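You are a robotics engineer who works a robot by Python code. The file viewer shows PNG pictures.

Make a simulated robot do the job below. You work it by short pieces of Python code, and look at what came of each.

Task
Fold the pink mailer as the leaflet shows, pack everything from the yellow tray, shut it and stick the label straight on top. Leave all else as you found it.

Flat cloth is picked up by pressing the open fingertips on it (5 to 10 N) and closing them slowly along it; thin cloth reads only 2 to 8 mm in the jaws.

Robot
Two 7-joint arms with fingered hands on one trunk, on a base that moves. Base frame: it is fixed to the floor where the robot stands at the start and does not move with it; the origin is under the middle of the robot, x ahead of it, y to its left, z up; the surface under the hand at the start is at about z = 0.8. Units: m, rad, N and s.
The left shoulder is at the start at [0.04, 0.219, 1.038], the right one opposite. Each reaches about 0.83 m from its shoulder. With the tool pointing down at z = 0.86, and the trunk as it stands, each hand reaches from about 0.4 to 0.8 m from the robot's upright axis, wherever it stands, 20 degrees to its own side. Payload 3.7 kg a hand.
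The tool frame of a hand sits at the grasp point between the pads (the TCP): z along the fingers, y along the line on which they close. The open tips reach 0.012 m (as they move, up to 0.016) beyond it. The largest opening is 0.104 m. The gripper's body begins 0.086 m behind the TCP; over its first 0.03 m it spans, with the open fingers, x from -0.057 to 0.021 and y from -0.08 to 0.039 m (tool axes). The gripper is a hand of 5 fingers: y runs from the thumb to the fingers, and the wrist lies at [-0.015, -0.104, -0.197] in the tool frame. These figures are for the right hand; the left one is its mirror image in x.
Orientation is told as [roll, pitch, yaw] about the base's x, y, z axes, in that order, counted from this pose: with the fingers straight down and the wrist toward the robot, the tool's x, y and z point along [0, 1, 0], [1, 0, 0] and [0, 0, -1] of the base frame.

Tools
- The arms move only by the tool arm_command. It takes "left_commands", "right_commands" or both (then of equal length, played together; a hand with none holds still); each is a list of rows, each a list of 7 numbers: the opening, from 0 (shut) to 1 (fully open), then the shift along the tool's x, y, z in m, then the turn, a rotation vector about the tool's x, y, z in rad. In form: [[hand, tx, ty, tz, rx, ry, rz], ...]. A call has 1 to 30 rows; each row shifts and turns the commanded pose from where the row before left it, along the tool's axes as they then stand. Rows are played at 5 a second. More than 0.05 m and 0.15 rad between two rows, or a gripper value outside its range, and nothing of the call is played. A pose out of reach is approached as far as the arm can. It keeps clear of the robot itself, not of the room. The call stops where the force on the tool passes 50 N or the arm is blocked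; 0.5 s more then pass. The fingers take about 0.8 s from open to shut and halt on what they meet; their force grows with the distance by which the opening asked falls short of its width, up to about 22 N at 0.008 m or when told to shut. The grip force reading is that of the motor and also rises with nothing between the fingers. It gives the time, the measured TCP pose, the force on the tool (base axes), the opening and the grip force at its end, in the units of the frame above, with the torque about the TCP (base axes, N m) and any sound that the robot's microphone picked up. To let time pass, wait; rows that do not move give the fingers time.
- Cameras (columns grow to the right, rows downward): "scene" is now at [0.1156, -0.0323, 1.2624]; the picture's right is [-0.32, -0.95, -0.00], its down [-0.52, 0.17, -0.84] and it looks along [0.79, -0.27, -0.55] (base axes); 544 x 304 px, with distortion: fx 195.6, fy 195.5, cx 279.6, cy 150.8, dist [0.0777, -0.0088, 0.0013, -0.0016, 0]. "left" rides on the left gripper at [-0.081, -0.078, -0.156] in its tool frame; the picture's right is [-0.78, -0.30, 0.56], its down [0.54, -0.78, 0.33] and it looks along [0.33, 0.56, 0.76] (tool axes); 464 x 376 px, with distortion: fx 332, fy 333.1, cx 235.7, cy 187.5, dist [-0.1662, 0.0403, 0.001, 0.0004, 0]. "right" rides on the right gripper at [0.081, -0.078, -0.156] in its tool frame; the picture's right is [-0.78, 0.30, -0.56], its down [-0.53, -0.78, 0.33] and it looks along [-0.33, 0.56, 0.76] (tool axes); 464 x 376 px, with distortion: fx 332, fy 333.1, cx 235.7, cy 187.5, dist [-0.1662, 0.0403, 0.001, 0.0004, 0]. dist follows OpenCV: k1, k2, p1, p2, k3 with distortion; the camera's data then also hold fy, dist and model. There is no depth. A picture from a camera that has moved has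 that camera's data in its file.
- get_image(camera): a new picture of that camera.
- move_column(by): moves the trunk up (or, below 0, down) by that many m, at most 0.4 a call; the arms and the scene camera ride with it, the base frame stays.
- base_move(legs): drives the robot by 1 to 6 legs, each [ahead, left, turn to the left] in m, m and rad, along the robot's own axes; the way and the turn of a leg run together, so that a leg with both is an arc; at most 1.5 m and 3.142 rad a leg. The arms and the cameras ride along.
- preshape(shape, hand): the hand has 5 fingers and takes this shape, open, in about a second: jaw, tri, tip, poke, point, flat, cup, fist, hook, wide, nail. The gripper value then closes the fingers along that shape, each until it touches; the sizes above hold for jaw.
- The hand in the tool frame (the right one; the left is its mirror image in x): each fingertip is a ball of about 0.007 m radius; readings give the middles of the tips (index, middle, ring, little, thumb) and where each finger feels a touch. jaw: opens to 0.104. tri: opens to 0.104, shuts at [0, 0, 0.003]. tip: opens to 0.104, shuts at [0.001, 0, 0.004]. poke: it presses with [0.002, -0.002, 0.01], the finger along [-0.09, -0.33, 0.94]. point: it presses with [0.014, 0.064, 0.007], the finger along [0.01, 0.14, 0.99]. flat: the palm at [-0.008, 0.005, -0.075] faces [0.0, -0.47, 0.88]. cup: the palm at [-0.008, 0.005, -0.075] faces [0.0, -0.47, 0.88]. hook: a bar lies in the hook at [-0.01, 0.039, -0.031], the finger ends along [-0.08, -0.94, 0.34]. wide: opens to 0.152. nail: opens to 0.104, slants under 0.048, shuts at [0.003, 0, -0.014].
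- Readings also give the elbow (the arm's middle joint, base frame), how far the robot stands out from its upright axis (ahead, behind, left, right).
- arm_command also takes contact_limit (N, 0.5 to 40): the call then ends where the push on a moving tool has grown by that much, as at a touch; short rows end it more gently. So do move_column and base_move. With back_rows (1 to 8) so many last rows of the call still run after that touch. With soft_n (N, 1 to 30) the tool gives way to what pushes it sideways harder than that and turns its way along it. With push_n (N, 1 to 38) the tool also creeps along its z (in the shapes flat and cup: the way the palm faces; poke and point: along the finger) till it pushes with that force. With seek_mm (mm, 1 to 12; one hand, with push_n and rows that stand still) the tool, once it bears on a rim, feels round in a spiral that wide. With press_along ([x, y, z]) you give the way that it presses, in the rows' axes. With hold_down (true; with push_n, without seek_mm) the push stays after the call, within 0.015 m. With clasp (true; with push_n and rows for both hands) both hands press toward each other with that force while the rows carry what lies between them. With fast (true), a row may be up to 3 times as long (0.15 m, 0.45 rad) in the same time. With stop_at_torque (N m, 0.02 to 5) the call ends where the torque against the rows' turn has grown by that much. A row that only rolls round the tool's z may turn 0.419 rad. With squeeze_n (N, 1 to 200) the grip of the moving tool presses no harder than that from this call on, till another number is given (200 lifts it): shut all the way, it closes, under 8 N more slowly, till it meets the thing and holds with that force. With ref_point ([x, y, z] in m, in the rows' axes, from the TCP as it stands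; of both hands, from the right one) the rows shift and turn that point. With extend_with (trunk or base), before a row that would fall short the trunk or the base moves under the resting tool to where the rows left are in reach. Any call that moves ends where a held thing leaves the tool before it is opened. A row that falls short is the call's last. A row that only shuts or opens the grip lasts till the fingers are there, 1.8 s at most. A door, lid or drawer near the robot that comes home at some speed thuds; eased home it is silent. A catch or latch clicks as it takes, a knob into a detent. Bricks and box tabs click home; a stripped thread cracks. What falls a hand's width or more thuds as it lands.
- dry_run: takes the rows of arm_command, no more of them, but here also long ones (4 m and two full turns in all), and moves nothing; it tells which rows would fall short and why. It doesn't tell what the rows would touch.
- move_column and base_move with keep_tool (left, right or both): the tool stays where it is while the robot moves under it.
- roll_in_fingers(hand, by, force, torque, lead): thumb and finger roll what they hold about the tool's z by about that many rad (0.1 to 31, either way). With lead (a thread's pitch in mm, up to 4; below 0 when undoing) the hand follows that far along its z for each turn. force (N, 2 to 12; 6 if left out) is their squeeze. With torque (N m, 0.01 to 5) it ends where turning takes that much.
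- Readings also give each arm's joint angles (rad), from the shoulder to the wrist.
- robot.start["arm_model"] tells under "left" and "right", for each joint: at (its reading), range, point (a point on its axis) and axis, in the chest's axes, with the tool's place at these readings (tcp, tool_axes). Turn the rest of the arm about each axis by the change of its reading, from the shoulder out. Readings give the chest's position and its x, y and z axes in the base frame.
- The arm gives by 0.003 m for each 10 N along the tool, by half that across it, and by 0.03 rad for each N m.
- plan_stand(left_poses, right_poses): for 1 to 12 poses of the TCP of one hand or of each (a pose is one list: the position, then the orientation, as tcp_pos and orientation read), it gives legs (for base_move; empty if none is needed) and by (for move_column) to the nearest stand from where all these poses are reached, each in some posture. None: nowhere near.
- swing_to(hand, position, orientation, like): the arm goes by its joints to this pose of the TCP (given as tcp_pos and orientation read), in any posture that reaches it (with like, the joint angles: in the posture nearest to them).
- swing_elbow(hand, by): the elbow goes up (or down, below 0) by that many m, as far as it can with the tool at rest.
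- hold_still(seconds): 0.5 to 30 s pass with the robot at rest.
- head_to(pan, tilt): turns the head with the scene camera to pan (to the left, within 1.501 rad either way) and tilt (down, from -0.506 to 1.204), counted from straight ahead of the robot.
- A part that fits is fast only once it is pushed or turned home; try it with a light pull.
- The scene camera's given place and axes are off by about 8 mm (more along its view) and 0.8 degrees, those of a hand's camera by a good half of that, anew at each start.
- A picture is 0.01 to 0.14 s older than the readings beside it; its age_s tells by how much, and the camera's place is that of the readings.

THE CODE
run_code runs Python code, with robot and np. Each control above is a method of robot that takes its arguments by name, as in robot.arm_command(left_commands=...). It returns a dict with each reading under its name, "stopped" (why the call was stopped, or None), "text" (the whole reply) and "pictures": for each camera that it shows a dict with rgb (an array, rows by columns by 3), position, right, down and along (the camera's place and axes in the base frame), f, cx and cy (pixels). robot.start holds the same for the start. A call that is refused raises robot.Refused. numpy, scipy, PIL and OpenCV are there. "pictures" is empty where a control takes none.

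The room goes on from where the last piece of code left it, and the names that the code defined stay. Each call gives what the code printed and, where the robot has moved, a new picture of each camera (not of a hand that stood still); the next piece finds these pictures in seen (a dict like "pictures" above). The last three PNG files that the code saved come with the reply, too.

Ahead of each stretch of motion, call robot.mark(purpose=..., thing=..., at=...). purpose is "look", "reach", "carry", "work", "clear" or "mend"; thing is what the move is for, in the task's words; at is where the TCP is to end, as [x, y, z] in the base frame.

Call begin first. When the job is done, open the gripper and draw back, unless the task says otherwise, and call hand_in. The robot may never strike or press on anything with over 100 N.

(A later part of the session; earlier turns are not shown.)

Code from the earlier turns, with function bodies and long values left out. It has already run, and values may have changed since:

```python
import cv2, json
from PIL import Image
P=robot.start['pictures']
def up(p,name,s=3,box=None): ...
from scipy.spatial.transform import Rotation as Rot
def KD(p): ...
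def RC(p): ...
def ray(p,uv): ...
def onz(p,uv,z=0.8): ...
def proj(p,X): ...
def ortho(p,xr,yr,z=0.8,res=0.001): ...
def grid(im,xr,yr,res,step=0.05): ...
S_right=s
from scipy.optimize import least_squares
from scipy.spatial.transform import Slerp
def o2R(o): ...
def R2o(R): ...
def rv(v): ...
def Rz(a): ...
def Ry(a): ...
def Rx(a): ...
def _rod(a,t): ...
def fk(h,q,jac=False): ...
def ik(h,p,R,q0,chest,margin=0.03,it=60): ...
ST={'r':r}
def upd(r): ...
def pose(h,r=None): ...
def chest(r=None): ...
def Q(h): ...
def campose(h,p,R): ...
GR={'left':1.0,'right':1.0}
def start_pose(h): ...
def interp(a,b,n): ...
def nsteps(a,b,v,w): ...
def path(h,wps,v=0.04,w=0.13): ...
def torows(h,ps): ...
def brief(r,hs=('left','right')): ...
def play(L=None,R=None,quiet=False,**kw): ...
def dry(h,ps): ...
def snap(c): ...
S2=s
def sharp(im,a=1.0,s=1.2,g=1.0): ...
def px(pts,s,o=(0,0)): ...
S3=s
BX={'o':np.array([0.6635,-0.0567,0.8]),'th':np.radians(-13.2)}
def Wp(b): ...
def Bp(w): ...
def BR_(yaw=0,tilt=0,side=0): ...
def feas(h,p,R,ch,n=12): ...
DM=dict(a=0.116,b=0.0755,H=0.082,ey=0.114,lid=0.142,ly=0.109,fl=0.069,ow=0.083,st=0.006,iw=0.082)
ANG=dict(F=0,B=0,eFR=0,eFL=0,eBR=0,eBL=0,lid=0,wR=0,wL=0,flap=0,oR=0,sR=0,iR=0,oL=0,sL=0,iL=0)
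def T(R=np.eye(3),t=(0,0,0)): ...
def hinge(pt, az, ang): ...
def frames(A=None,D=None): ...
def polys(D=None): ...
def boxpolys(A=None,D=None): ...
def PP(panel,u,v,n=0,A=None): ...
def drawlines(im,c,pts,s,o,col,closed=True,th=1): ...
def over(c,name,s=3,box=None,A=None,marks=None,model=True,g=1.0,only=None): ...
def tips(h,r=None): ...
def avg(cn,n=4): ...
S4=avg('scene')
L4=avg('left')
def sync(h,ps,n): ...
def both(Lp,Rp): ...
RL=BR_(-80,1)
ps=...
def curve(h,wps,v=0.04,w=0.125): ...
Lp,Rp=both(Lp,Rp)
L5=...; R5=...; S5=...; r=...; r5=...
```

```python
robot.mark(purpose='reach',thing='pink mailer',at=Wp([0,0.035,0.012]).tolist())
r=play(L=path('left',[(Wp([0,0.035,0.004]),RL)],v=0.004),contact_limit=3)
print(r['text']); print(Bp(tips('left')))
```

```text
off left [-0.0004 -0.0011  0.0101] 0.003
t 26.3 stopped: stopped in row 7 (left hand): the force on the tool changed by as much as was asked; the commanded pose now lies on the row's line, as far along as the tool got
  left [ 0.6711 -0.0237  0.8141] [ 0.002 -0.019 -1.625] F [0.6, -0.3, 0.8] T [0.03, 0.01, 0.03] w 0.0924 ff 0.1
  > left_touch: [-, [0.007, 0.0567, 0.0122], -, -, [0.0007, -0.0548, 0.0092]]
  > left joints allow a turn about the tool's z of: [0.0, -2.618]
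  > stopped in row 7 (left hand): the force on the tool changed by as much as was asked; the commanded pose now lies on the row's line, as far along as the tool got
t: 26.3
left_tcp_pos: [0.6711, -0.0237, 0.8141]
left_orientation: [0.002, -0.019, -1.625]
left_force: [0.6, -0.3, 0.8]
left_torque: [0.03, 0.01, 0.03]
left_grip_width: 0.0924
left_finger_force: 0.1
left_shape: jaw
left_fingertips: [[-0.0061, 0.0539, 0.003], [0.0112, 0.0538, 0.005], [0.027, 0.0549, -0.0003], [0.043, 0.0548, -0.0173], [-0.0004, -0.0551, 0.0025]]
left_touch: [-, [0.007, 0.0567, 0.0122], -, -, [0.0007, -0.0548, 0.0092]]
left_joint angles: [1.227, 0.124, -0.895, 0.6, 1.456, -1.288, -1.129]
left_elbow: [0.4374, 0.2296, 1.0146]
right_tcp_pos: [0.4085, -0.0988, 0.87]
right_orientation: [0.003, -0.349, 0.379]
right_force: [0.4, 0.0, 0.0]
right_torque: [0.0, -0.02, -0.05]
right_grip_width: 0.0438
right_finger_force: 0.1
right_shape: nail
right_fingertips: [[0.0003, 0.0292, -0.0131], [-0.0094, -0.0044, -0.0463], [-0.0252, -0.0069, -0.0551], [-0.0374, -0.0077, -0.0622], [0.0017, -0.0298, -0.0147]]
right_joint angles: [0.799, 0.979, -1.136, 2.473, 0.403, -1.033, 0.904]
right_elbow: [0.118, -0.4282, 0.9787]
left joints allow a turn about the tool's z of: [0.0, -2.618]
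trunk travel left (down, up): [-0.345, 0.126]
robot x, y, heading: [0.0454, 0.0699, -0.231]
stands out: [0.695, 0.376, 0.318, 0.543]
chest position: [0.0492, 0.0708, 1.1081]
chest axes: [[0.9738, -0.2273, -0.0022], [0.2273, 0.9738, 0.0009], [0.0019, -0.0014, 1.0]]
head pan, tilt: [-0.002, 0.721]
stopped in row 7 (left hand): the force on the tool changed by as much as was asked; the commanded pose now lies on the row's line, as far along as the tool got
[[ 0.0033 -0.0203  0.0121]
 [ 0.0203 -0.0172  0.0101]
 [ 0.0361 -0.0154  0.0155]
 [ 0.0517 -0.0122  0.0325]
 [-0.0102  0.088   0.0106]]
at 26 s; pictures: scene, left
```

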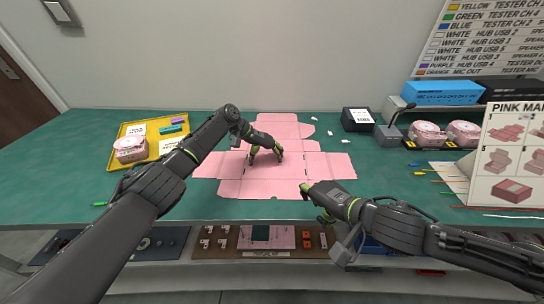

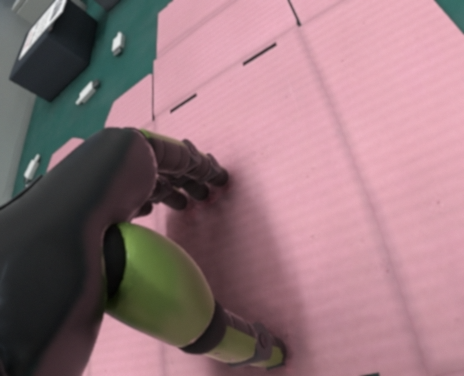

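```python
L6=avg('left',3); r6=ST['r']
p,R=pose('left'); d=Rz(BX['th'])@np.array([-0.10,-0.015,0])
f=np.r_[0,0,0,0,0.04,0.12,0.24,0.37,0.5,0.63,0.76,0.88,0.96,1,1,1]
ps=[(p+d*t,R,0.9) for t in f]
robot.mark(purpose='work',thing='pink mailer',at=(p+d).tolist())
r=play(L=ps,push_n=5,hold_down=True)
S7=avg('scene');L7=avg('left');R7=avg('right'); r7=r
BX0=dict(BX); BX['o']=BX['o']+d+np.array([0,0,0.0015])
mk=list(tips('left'))+list(tips('right'))
over(S7,'a.png',6,(150,80,420,260),marks=mk); over(L7,'b.png',3,marks=mk); over(R7,'c.png',3,marks=mk,g=1.2)
```

```text
t 29.7 stopped: None
  left [ 0.5708 -0.0131  0.8143] [ 0.007 -0.016 -1.626] F [1.6, -0.6, 4.8] T [0.19, -0.07, -0.11] w 0.0921 ff 0.0
  > left_mean force: [2.46, -0.36, 6.07]
  > left_still pressing with: 5
  > left_touch: [-, [0.0081, 0.0559, 0.0124], -, -, [-0.0024, -0.0561, 0.0095]]
  > right_mean force: [-0.25, 0.01, 0.37]
  > left joints allow a turn about the tool's z of: [1.222, -3.491]
at 30 s; pictures: scene, left, a.png, b.png, c.png
```

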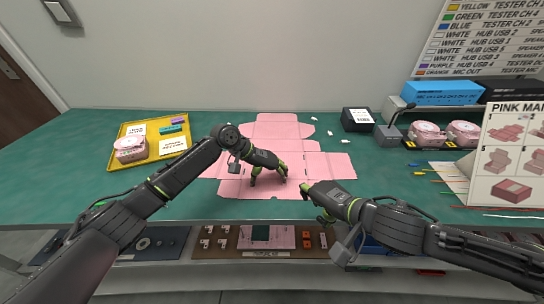

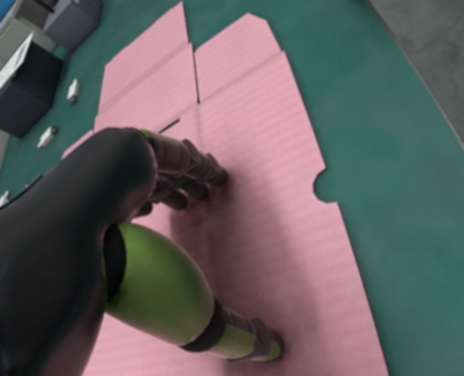

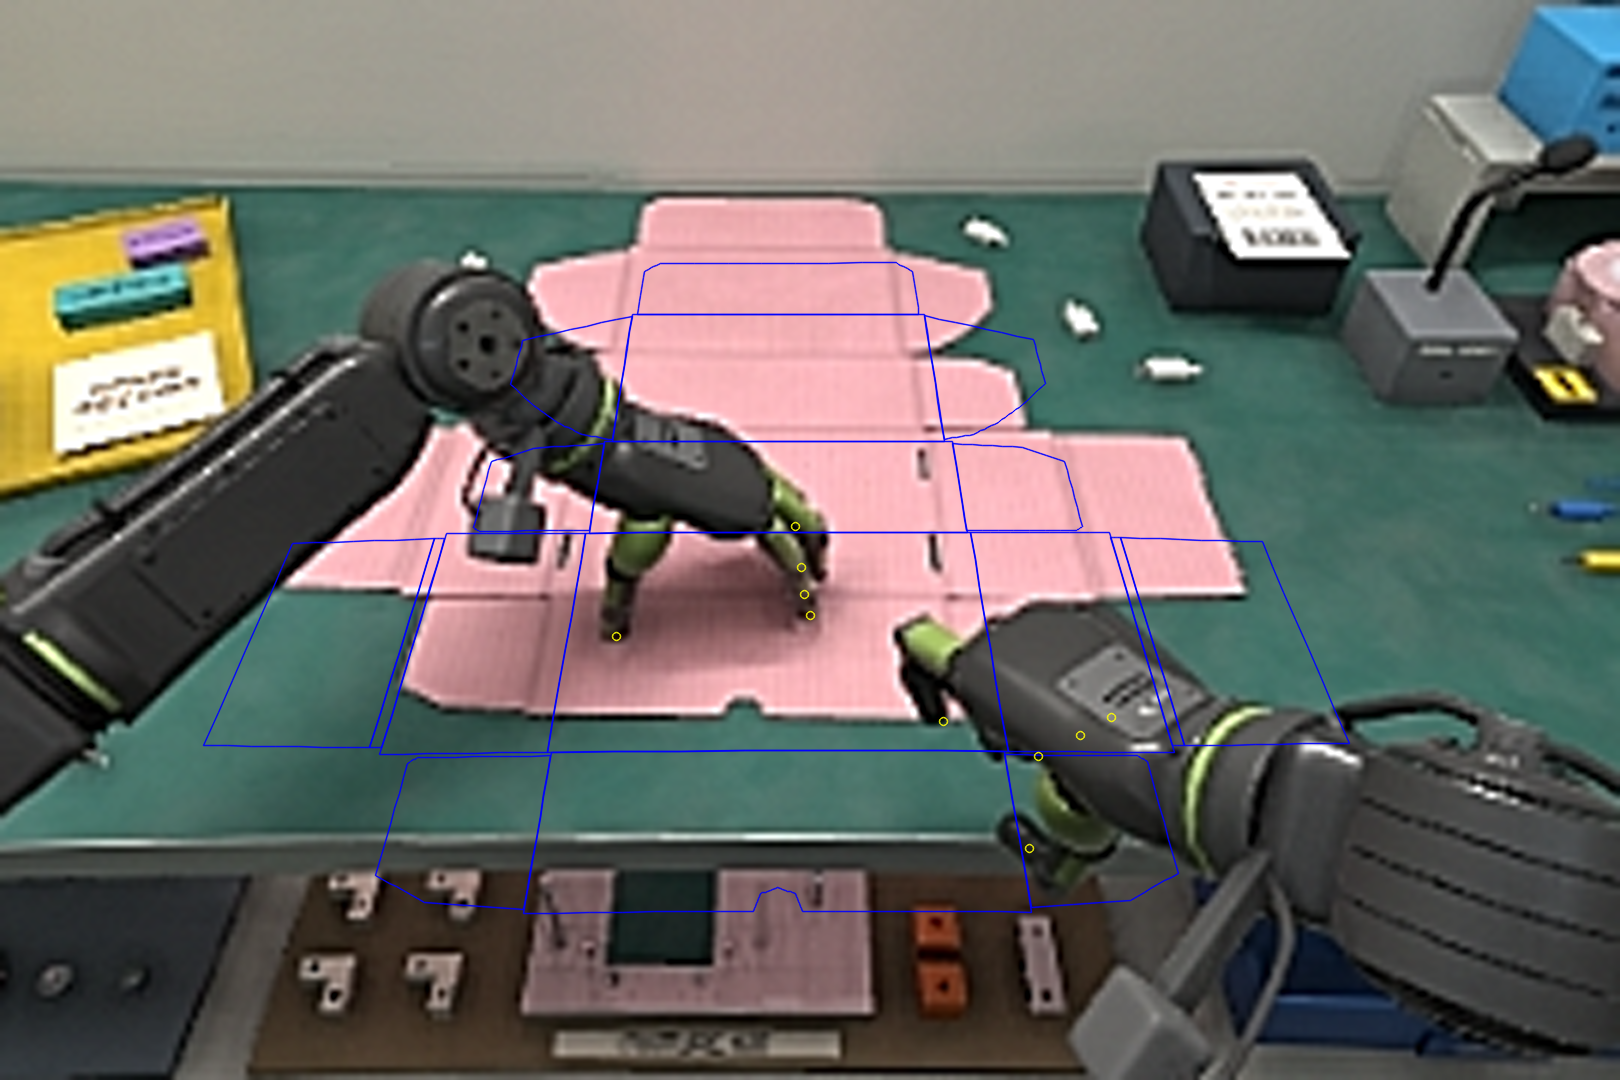

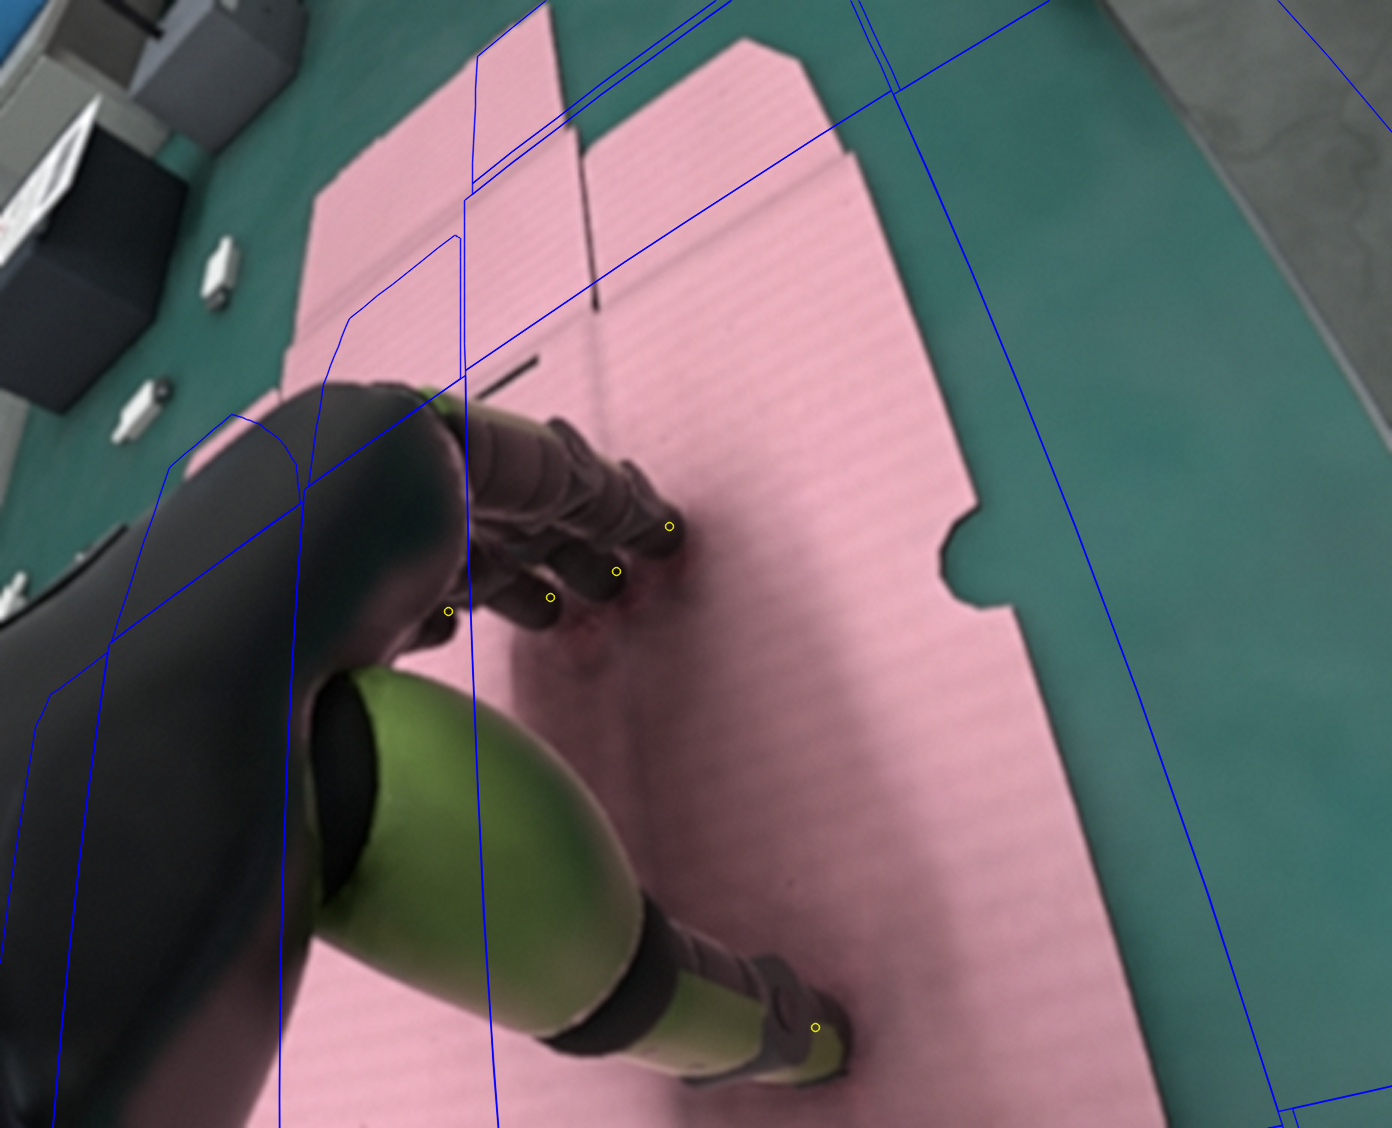

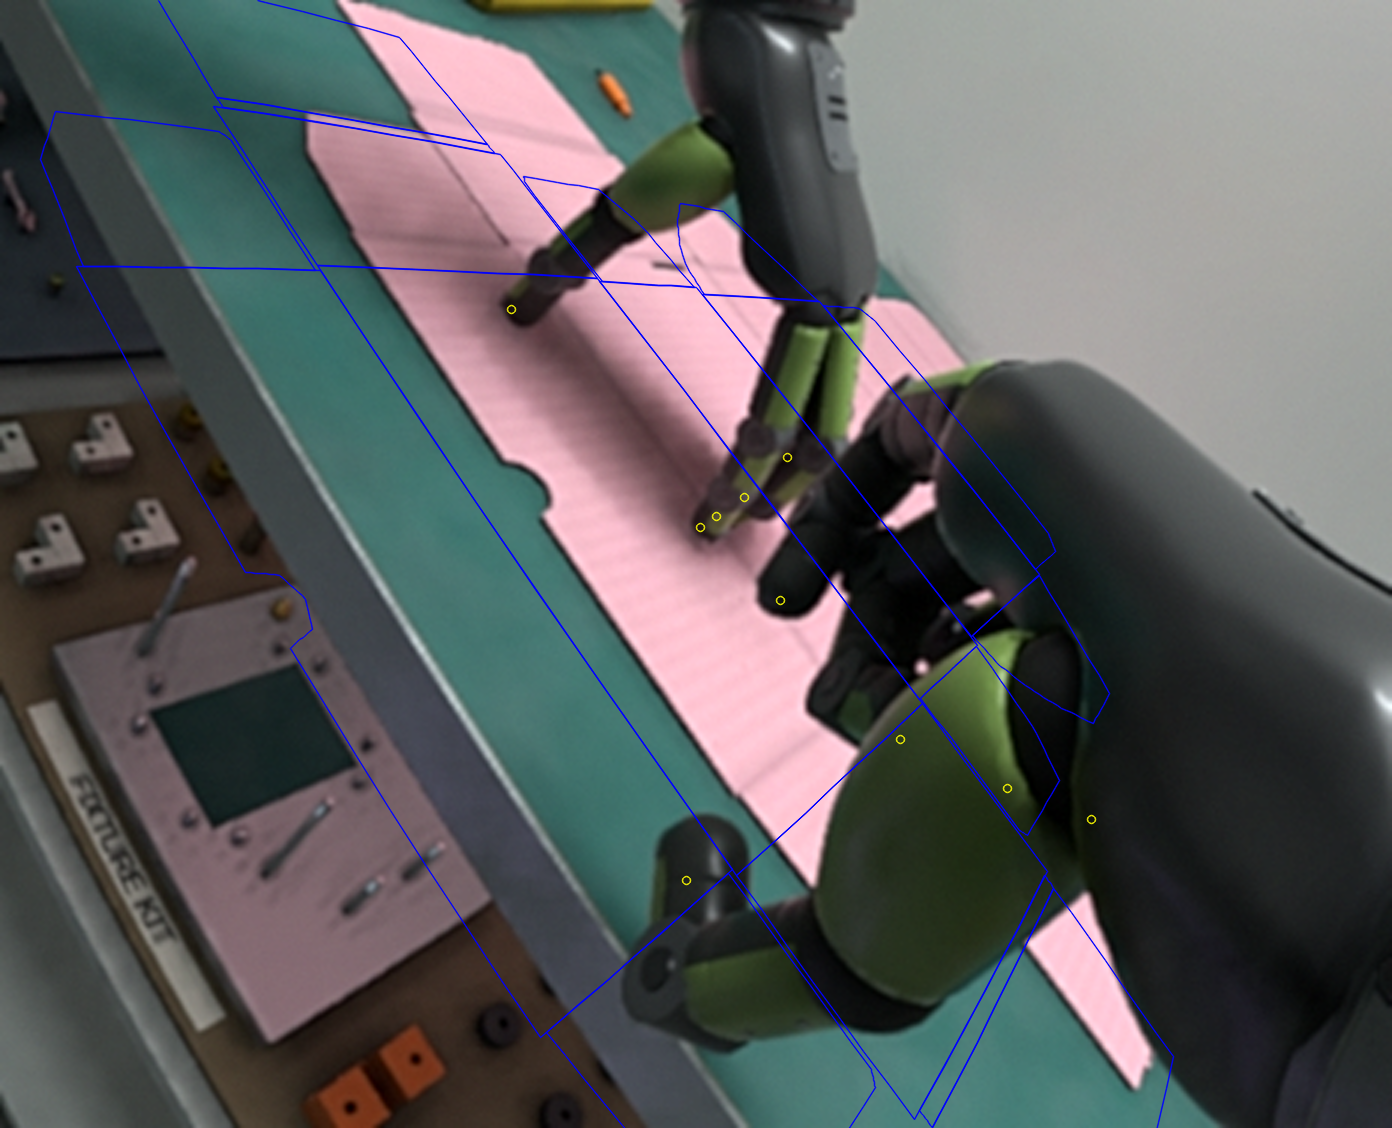

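```python
BX['o']=BX0['o'].copy(); BX['o'][2]=0.8015
from scipy.ndimage import map_coordinates
CAL={k:np.zeros(6) for k in('scene','left','right')}
def corr(c,k,extra=None,cal=None):
    x=(cal or CAL)[k]+(0 if extra is None else extra); M=RC(c).T
    d=dict(c); d['position']=np.array(c['position'])+M@x[:3]; M=M@rv(x[3:]); d['right'],d['down'],d['along']=M.T; return d
def outline(g):
    a,b,H,ey,lid,ly,fl,ow,iw,el,wl,fy,iy=g
    S=[]
    for s in(1,-1):
        E=[((-b-H,0.015),(-b-H,ey-0.003)),((-b-0.008,ey+el),(-b-0.06,ey+el)),((b+0.008,ey+el),(b+0.06,ey+el)),
           ((-b,ey+el+0.004),(-b,a+ow-0.002)),((b,ey+el+0.004),(b,a+ow-0.002)),
           ((-iy-0.003,a+ow+0.01),(-iy,a+ow+iw-0.004)),((iy+0.003,a+ow+0.01),(iy,a+ow+iw-0.004)),((-0.022,a+ow+iw),(0.022,a+ow+iw)),
           ((b+H+0.065,ly+wl),(b+H+0.105,ly+wl)),((b+H+lid+0.006,fy),(b+H+lid+fl-0.015,fy)),((b+H+lid+fl,0.0),(b+H+lid+fl,0.088))]
        S+=[(np.array([p[0],s*p[1],0.0015]),np.array([q[0],s*q[1],0.0015])) for p,q in E]
    return S
def pinkmap(c):
    im=c['rgb'].astype(float); return (im[...,0]-im[...,1]), im[...,0]
def find_edges(c,segs,rng_px=7):
    pk,Rr=pinkmap(c); obs=[]
    for i,(p,q) in enumerate(segs):
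        n=max(2,int(np.linalg.norm(q-p)/0.012))
        for t in np.linspace(0,1,n):
            X=p+(q-p)*t; uv=proj(c,[X,X+(q-p)*0.01])
            if uv.min()<rng_px+3 or uv[0,0]>pk.shape[1]-rng_px-3 or uv[0,1]>pk.shape[0]-rng_px-3: continue
            d=uv[1]-uv[0]; d/=np.linalg.norm(d); nn=np.array([-d[1],d[0]])
            ss=np.arange(-rng_px-2,rng_px+2.01,0.25); pts=uv[0]+ss[:,None]*nn
            a=map_coordinates(pk,pts.T[::-1],order=1); b=map_coordinates(Rr,pts.T[::-1],order=1)
            if a[0]<a[-1]: a=a[::-1];b=b[::-1];ss=ss[::-1]
            if a[:4].mean()<25 or a[-4:].mean()>-18 or b[:4].mean()<130: continue
            mid=(b[:4].mean()+b[-4:].mean())/2; j=np.argmax(b<mid)
            if j==0 or (b[j:]>mid+5).any(): continue
            s0=ss[j-1]+(ss[j]-ss[j-1])*(b[j-1]-mid)/(b[j-1]-b[j])
            obs.append((i,t,uv[0]+s0*nn,nn))
    return obs
views=[('left',P['left']),('right',P['right']),('scene',P['scene']),('scene',S_right),('scene',S2),('scene',S3),('scene',S4),('left',L4),('left',L5),('right',R5),('left',L6),('left',L7),('scene',S7)]
g0=np.array([0.116,0.0755,0.082,0.114,0.142,0.109,0.069,0.083,0.088,0.070,0.076,0.105,0.0685])
def unpack(x):
    cal={'scene':x[0:6],'left':x[6:12],'right':x[12:18]}; return cal,x[18:22],g0+x[22:35],x[35:].reshape(-1,6)
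def segsW(bp,g):
    Rm=Rz(BX['th']+bp[3]); o=BX['o']+bp[:3]; return [(o+Rm@p,o+Rm@q) for p,q in outline(g)]
tipobs=[('left',L5,tips('left',r5)[0],px([[659,532]],3)[0]),('left',L5,tips('left',r5)[1],px([[602,574]],3)[0]),('left',L5,tips('left',r5)[2],px([[537,604]],3)[0]),
 ('right',P['right'],tips('right',robot.start)[0],px([[759,494]],3)[0]),('right',P['right'],tips('right',robot.start)[1],px([[813,537]],3)[0]),('right',P['right'],tips('right',robot.start)[2],px([[876,567]],3)[0]),
 ('right',R5,tips('right',r5)[0],px([[788,588]],3)[0]),('right',R5,tips('left',r5)[4],px([[672,250]],3)[0]),('scene',S5,tips('left',r5)[4],px([[599,479]],6,(150,80))[0]),('scene',S4,tips('left',{'left_tcp_pos':[0.5167,0.0949,0.988],'left_orientation':[0.002,0.001,-0.229],'left_fingertips':robot.start['left_fingertips']})[0],px([[588,402]],7,(150,90))[0])]
x=np.zeros(35+6*len(views))
sig=np.r_[[0.005,0.005,0.008,0.01,0.01,0.01],[0.003,0.003,0.005,0.006,0.006,0.006]*2,[0.02,0.02,0.001,0.05],[0.004]*13,[0.0007,0.0007,0.0007,0.002,0.002,0.002]*len(views)]
for it,rp in enumerate((9,5,4)):
    cal,bp,g,ex=unpack(x); sg=segsW(bp,g)
    OBS=[find_edges(corr(c,k,ex[i],cal),sg,rp if k!='scene' else max(3,rp//2)) for i,(k,c) in enumerate(views)]
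    OA=[(np.array([o[0] for o in ob]),np.array([o[1] for o in ob]),np.array([o[2] for o in ob]),np.array([o[3] for o in ob])) for ob in OBS]
    def res(x):
        cal,bp,g,ex=unpack(x); sg=np.array(segsW(bp,g)); out=[x/sig]
        for i,(k,c) in enumerate(views):
            if not len(OBS[i]): continue
            idx,t,uv,nn=OA[i]; X=sg[idx,0]+(sg[idx,1]-sg[idx,0])*t[:,None]
            out.append(((proj(corr(c,k,ex[i],cal),X)-uv)*nn).sum(1)/0.8)
        for k,c,X,uv in tipobs: out.append((proj(corr(c,k,None,cal),X)[0]-uv)/(1.5 if k!='scene' else 0.7))
        return np.concatenate(out)
    sol=least_squares(res,x,x_scale=sig,loss='soft_l1',max_nfev=12); x=sol.x
    print([len(o) for o in OBS],np.sqrt(np.mean(sol.fun[len(x):]**2)))
cal,bp,g,ex=unpack(x); print(cal,bp,g,sep='\n'); print(sol.fun[-20:])
```

```text
[29, 33, 60, 20, 45, 54, 64, 33, 15, 39, 13, 32, 51] 0.680588875022767
[29, 33, 61, 34, 53, 67, 61, 33, 15, 43, 16, 34, 50] 0.20582886368859593
[29, 33, 61, 34, 52, 67, 61, 35, 15, 44, 16, 35, 50] 0.20694922836031956
{'scene': array([-0.0013,  0.0049, -0.0199,  0.0064,  0.0063, -0.0048]), 'left': array([-0.0002, -0.0007,  0.0018,  0.0004,  0.0088,  0.0015]), 'right': array([-0.0015,  0.0032, -0.0069, -0.0014,  0.0001, -0.005 ])}
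[-0.0046 -0.001   0.0004 -0.01  ]
[0.1164 0.0759 0.0813 0.1145 0.142  0.1069 0.069  0.0834 0.0895 0.0705 0.0739 0.103  0.0687]
[-0.514   0.3897  0.3737  1.236  -0.1001  0.3247  0.3689  0.841   0.2363  0.1203  0.4057  0.3882 -0.7034 -1.3582  0.2633 -1.0859  0.401  -0.0588 -1.1173
 -0.5701]
at 30 s; pictures: none, as the robot has not moved
```

```python
CAL.update({k:v.copy() for k,v in cal.items()})
BX['o']=BX['o']+bp[:3]; BX['th']+=bp[3]; print(BX,np.degrees(BX['th']))
DM.update(a=0.1164,b=0.0759,H=0.0813,ey=0.1145,lid=0.142,ly=0.107,fl=0.069,ow=0.0834,st=0.0065,iw=0.082)
def snap(cn): return corr(robot.get_image(camera=cn)['pictures'][cn],cn)
def tri(obs):
    A=np.zeros((3,3));b=np.zeros(3)
    for c,uv in obs:
        d=ray(c,uv)[0]; M=np.eye(3)-np.outer(d,d); A+=M; b+=M@c['position']
    X=np.linalg.solve(A,b); return X,[float(np.linalg.norm(proj(c,X)[0]-np.array(uv).ravel()).round(1)) for c,uv in obs]
p,R=pose('right',r5)
for a,b in(((655,972),(1058,888)),((703,815),(1010,820))):
    X,e=tri([(corr(R5,'right'),px([a],3)),(corr(S5,'scene'),px([b],6,(150,80)))]); print(R.T@(X-p),e)
p,R=pose('left')
robot.mark(purpose='mend',thing='pink mailer',at=Wp([0.005,0.02,0.012]).tolist())
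r=play(L=path('left',[(p+[0,0,0.012],R)]),quiet=True)
r=upd(robot.base_move(legs=[[0.10,0,0]])); brief(r); print(r['robot x, y, heading'],r['stands out'])
print(Bp(tips('left')),Bp(tips('right')))
```

```text
{'o': array([ 0.6589, -0.0577,  0.8019]), 'th': np.float64(-0.24042021513533104)} -13.775063636881745
[ 0.0102 -0.056  -0.0333] [2.7, 0.5]
[ 0.0041 -0.0261 -0.0201] [1.8, 0.3]
t 32.2 stopped: None
  left [ 0.6666 -0.0372  0.8219] [ 0.005 -0.016 -1.627] F [-0.1, 0.4, -0.3] T [-0.02, -0.02, -0.02] w 0.0922 ff 0.1
  right [ 0.5036 -0.1219  0.871 ] [ 0.001 -0.349  0.379] F [0.1, 0.1, -0.9] T [0.02, 0.03, 0.01] w 0.0438 ff 0.0
[0.1419, 0.0495, -0.231] [0.594, 0.376, 0.402, 0.543]
[[ 0.0065 -0.0324  0.0178]
 [ 0.0235 -0.0292  0.0159]
 [ 0.0392 -0.0273  0.0213]
 [ 0.0548 -0.024   0.0384]
 [-0.0069  0.076   0.0152]] [[-0.117  -0.0858  0.0914]
 [-0.1463 -0.1186  0.1111]
 [-0.1417 -0.1352  0.119 ]
 [-0.1369 -0.1464  0.1249]
 [-0.1634 -0.1172  0.0727]]
at 32 s; pictures: scene, right, left
```

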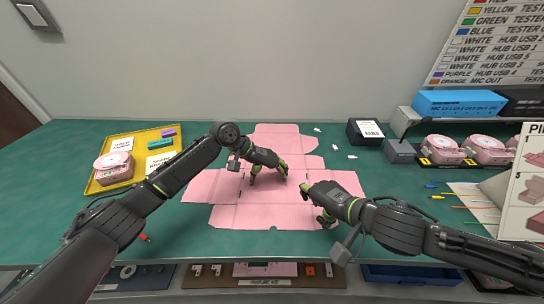

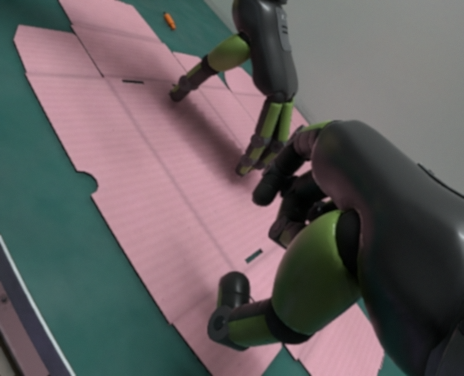

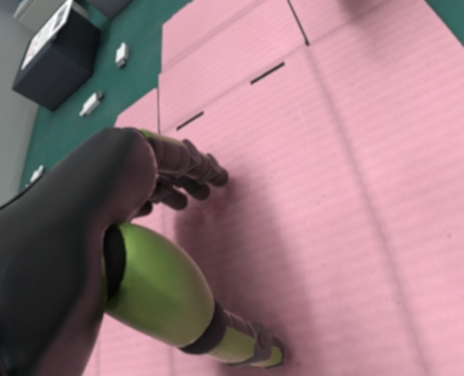

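```python
THUMB=np.array([0.0017,-0.0298,-0.0147])
def at(ptW,R,tool): return np.array(ptW)-R@np.array(tool)
RL=BR_(-80,1)
Rs=BR_(5,12)
Lp=path('left',[(Wp([0.005,0.038,0.0135]),RL)])
Rp=curve('right',[(at(Wp([-0.176,-0.08,0.02]),Rs,THUMB),Rs)],v=0.025)
Lp,Rp=both(Lp,Rp)
r=robot.dry_run(left_commands=torows('left',Lp),right_commands=torows('right',Rp)); print(r['text'][:200])
if 'short' not in r['text']:
    robot.mark(purpose='reach',thing='front wall of the pink mailer',at=Rp[-1][0].tolist())
    r=play(Lp,Rp)
    p,R=pose('left'); r=play(L=[(p,R,0.9)]*4,push_n=8,hold_down=True)
    r=play(R=path('right',[(at(Wp([-0.176,-0.08,0.002]),Rs,THUMB),Rs)],v=0.003),contact_limit=2.5)
    print(Bp(tips('right')))
    def shots(A=None,box=(170,110,410,270),g=1.15,cams=('scene','right','left'),**kw):
        global C
        C={k:avg(k,2) for k in cams}; mk=list(tips('left'))+list(tips('right'))
        for k,n in zip(cams,'abc'):
            if k=='scene': over(C[k],n+'.png',int(1400/(box[2]-box[0])),box,A=A,marks=mk,**kw)
            else: over(C[k],n+'.png',2.5,A=A,marks=mk,g=g if k=='right' else 1,**kw)
    shots(cams=('scene','right'))
```

```text
every row is in reach
left fingertips at the last pose, as now bent (base frame): [[0.664, -0.075, 0.813], [0.681, -0.076, 0.813], [0.697, -0.078, 0.817], [0.713, -0.078, 0.834], [0.677, 0.033, 0.812]
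t 33.7 stopped: None
  left [ 0.6739 -0.0214  0.815 ] [ 0.002 -0.018 -1.636] F [0.4, -0.3, 0.2] T [0.0, -0.01, 0.0] w 0.0922 ff 0.0
  right [ 0.5004 -0.0993  0.8136] [ 0.005 -0.209 -0.154] F [-0.9, 0.3, 0.5] T [-0.03, -0.02, -0.02] w 0.0438 ff 0.1
  > left joints allow a turn about the tool's z of: [1.222, -2.094]
  > right joints allow a turn about the tool's z of: [0.349, -4.887]
t 35.0 stopped: None
  left [ 0.6733 -0.0214  0.8132] [ 0.006 -0.024 -1.637] F [-1.1, 1.4, 7.9] T [-0.21, -0.04, -0.08] w 0.092 ff 0.1
  > left_mean force: [-0.35, 0.6, 5.93]
  > left_still pressing with: 8
  > left_touch: [-, [0.0085, 0.0555, 0.0119], -, -, [0.0008, -0.0559, 0.0083]]
  > right_mean force: [0.08, 0.19, -0.07]
  > left joints allow a turn about the tool's z of: [1.222, -3.665]
  off right [0.0005 0.0003 0.005 ] 0.004
t 37.0 stopped: stopped in row 7 (right hand): the force on the tool changed by as much as was asked; the commanded pose now lies on the row's line, as far along as the tool got
  right [ 0.5009 -0.0997  0.8007] [ 0.003 -0.208 -0.152] F [0.0, 0.6, -0.1] T [0.02, -0.04, -0.01] w 0.0438 ff 0.0
  > left_still pressing with: 8
  > left_touch: [-, [0.0084, 0.0561, 0.0125], -, -, [-0.0013, -0.0568, 0.0086]]
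  > right joints allow a turn about the tool's z of: [0.873, -4.887]
  > stopped in row 7 (right hand): the force on the tool changed by as much as was asked; the commanded pose now lies on the row's line, as far along as the tool got
[[-0.1177 -0.0759  0.0176]
 [-0.1564 -0.0892  0.0431]
 [-0.1596 -0.1056  0.0518]
 [-0.1604 -0.1177  0.0579]
 [-0.1772 -0.08    0.007 ]]
at 37 s; pictures: scene, right, left, a.png, b.png
```

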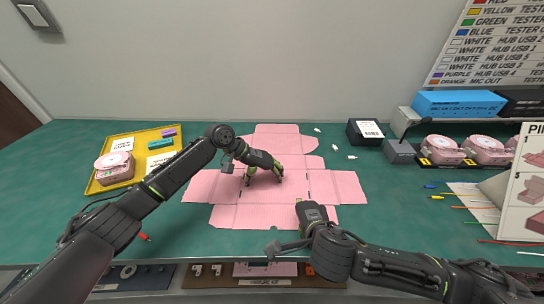

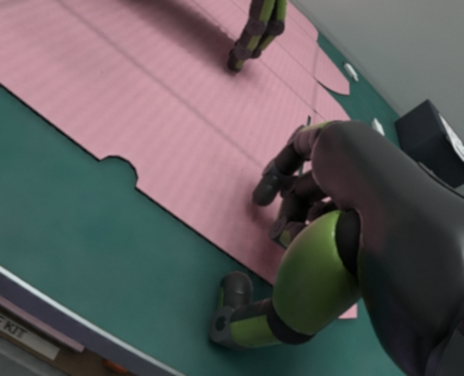

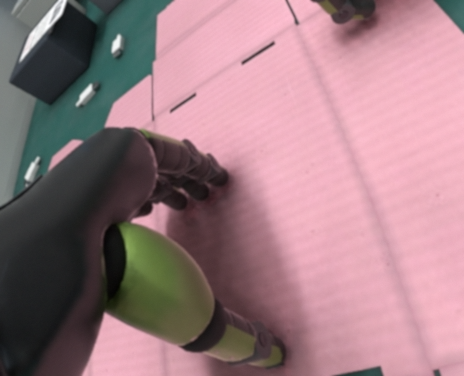

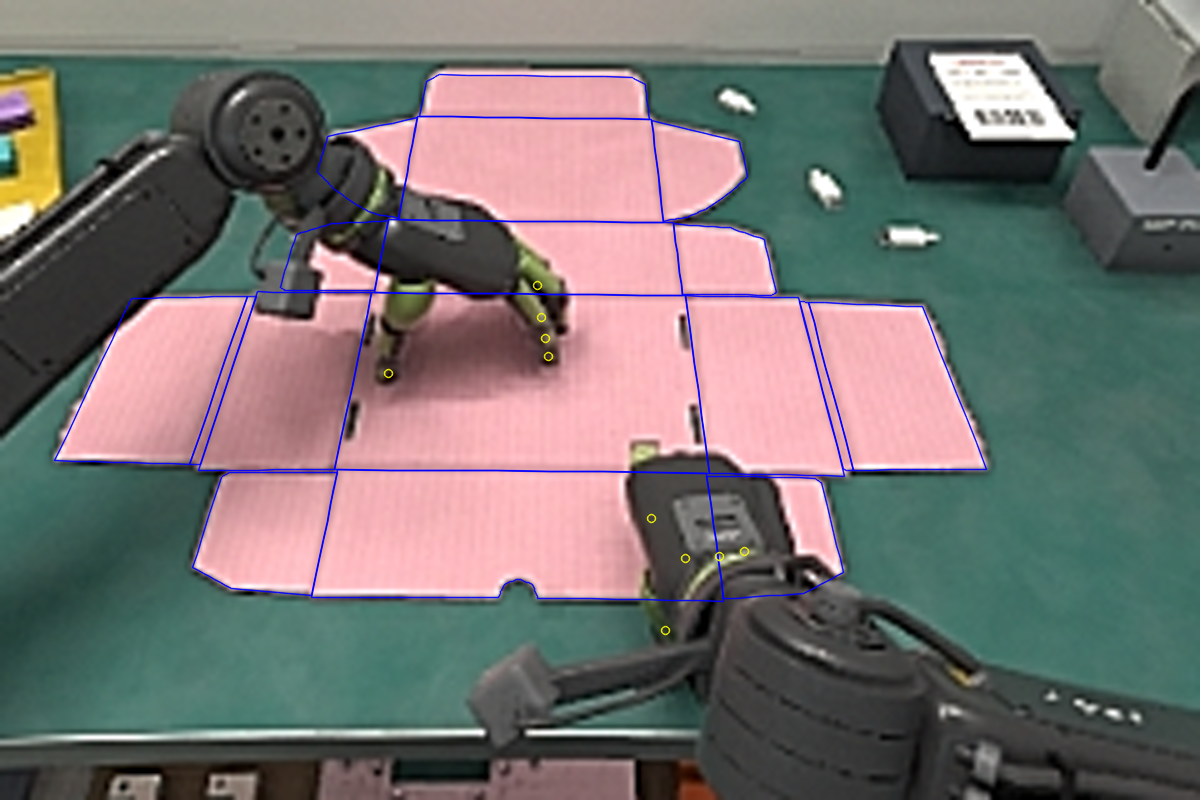

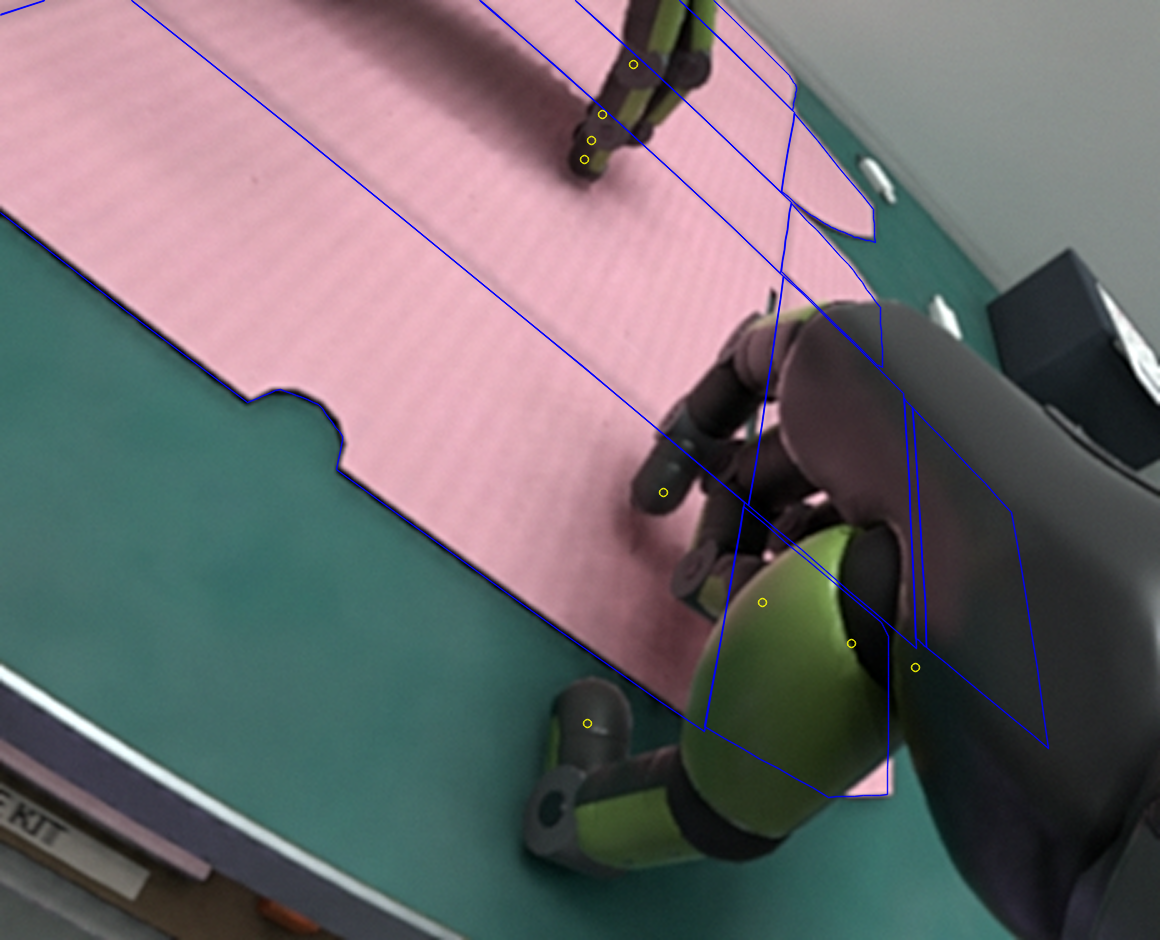

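```python
def Wd(b): return Rz(BX['th'])@np.array(b,float)
def down_in_tool(h): return (pose(h)[1].T@np.array([0,0,-1.])).tolist()
p,R=pose('right')
ps=[(p+Wd([t,0,0]),R,GR['right']) for t in (0,0,0.003,0.006,0.009,0.012,0.014,0.016,0.018,0.018)]
robot.mark(purpose='work',thing='front wall of the pink mailer',at=ps[-1][0].tolist())
r=play(R=ps,push_n=3,press_along=down_in_tool('right'))
print(Bp(tips('right')), r['right_fingertips'], r['left_force'])
shots(cams=('scene','right'))
over(C['right'],'c.png',8,(170,210,330,360),model=False,g=1.5)
```

```text
off right [-0.004   0.0006 -0.0008] 0.01
t 39.5 stopped: None
  right [ 0.5144 -0.1034  0.7999] [-0.006 -0.204 -0.147] F [-5.0, 1.4, 2.7] T [0.02, 0.08, -0.07] w 0.0461 ff 0.1
  > left_still pressing with: 8
  > left_touch: [-, [0.009, 0.0565, 0.0117], -, -, [-0.0014, -0.0567, 0.0093]]
  > right_touch: [-, -, -, -, [-0.0021, -0.03, -0.0057]]
  > right joints allow a turn about the tool's z of: [0.873, -4.712]
[[-0.1036 -0.076   0.0167]
 [-0.1422 -0.0892  0.0425]
 [-0.1454 -0.1056  0.0513]
 [-0.1461 -0.1176  0.0575]
 [-0.1641 -0.0806  0.0046]] [[0.0003, 0.0292, -0.0131], [-0.0094, -0.0044, -0.0463], [-0.0255, -0.0072, -0.0558], [-0.0374, -0.0077, -0.0622], [0.0014, -0.0326, -0.0135]] [0.5, 1.2, 7.2]
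at 39 s; pictures: scene, right, a.png, b.png, c.png
```

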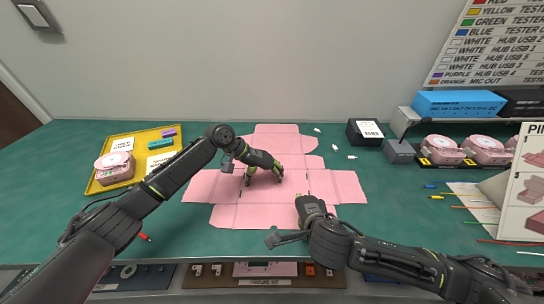

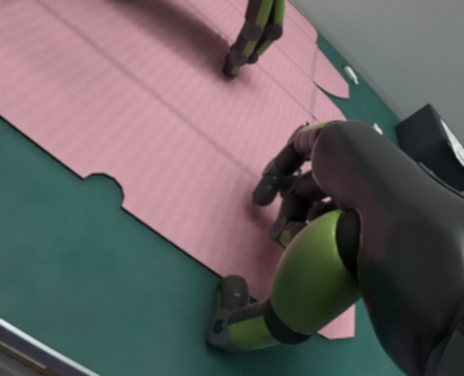

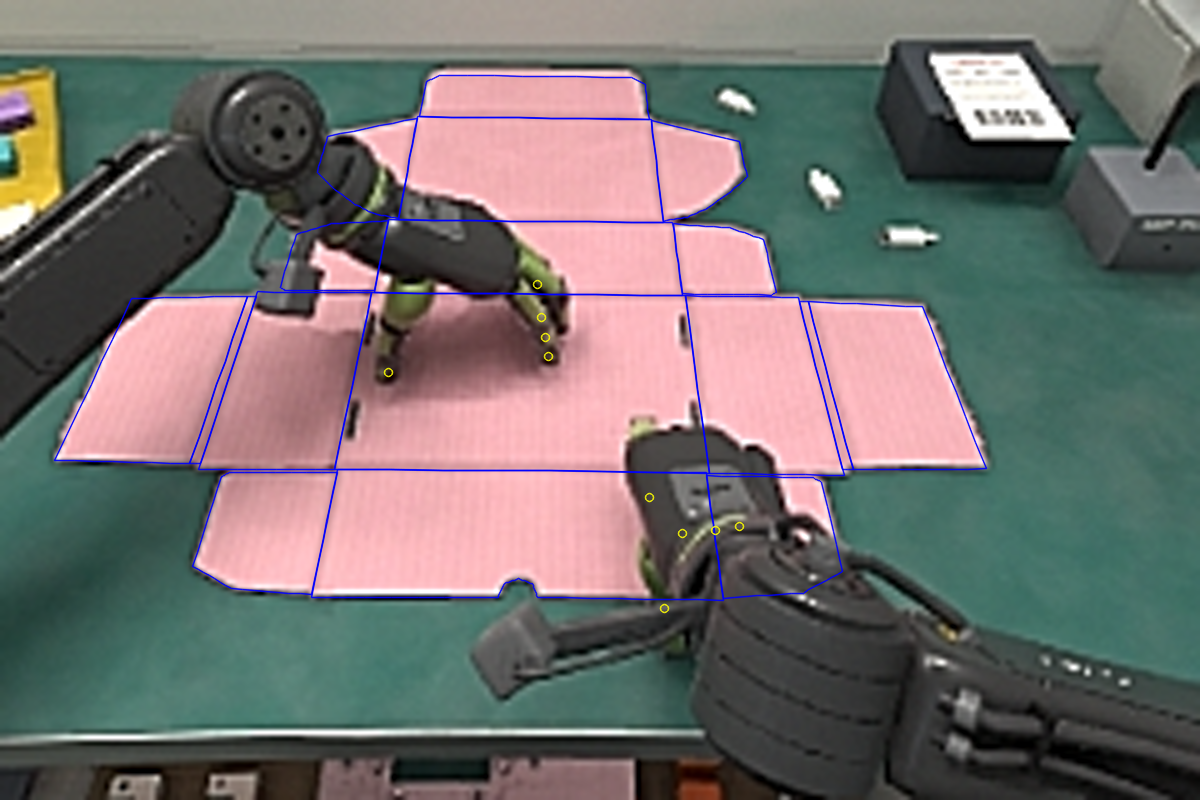

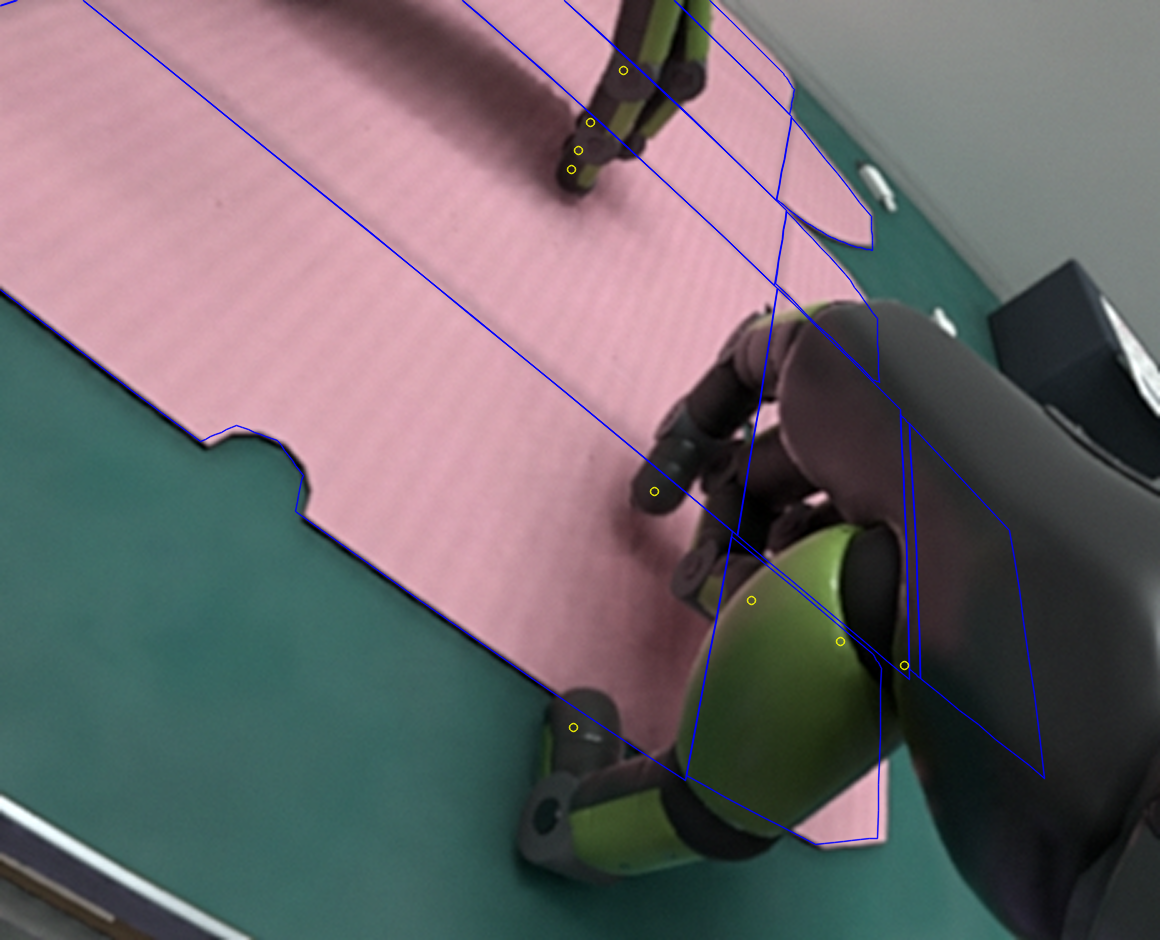

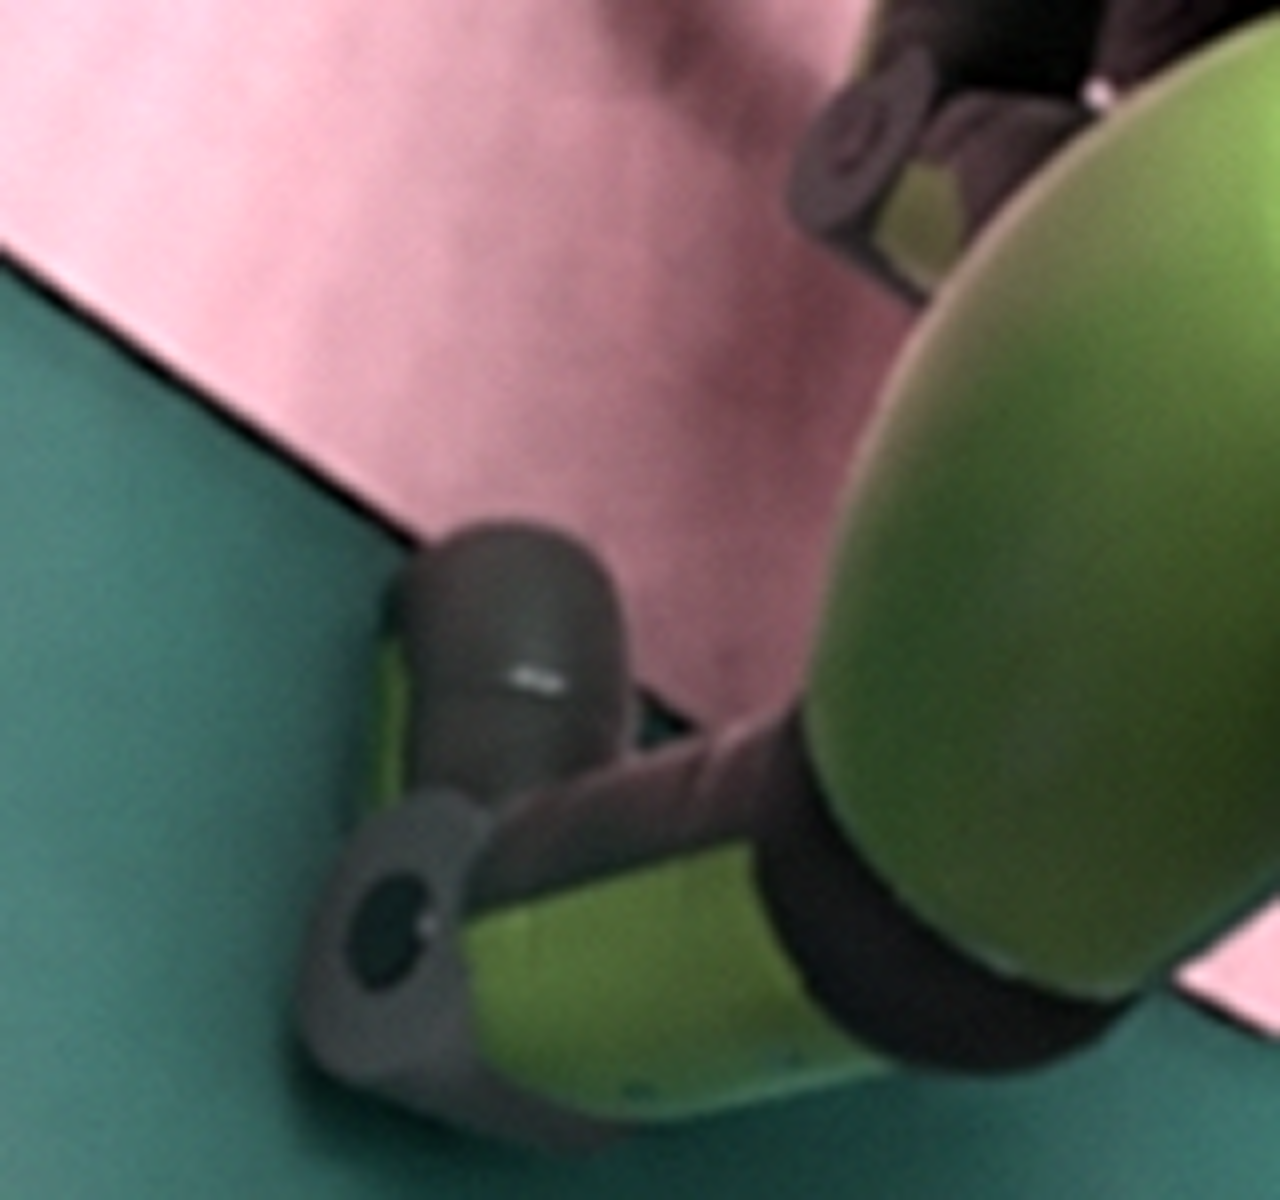

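```python
p,R=pose('right')
ps=[(p+Wd([0.0002*k,0,0.002*k]),R,GR['right']) for k in (1,2,3,4,5,5,5)]
r=play(R=ps)
print(Bp(tips('right')), r['right_fingertips'], r['left_force'])
shots(cams=('right','left'))
over(C['right'],'c.png',8,(170,210,330,360),model=False,g=1.5)
```

```text
off right [ 0.0006 -0.0016 -0.0034] 0.003
t 41.0 stopped: None
  right [ 0.516  -0.1052  0.8065] [-0.009 -0.205 -0.147] F [-3.2, 0.2, -1.2] T [-0.01, -0.05, 0.01] w 0.0434 ff 0.0
  > left_mean force: [1.36, -0.14, 7.42]
  > left_still pressing with: 8
  > left_touch: [-, [0.0087, 0.0566, 0.0114], -, -, [-0.0004, -0.0554, 0.0082]]
  > right_mean force: [-3.41, 0.2, -1.06]
  > right_touch: [-, -, -, -, [-0.0025, -0.025, -0.0053]]
  > right joints allow a turn about the tool's z of: [0.873, -4.712]
[[-0.1017 -0.0774  0.0233]
 [-0.1403 -0.0904  0.0491]
 [-0.1435 -0.1068  0.058 ]
 [-0.1442 -0.1188  0.0642]
 [-0.1598 -0.082   0.013 ]] [[0.0003, 0.0292, -0.0131], [-0.0094, -0.0044, -0.0463], [-0.0255, -0.0072, -0.0558], [-0.0374, -0.0077, -0.0622], [0.0011, -0.03, -0.0149]] [2.0, -0.4, 7.1]
at 41 s; pictures: scene, right, a.png, b.png, c.png
```

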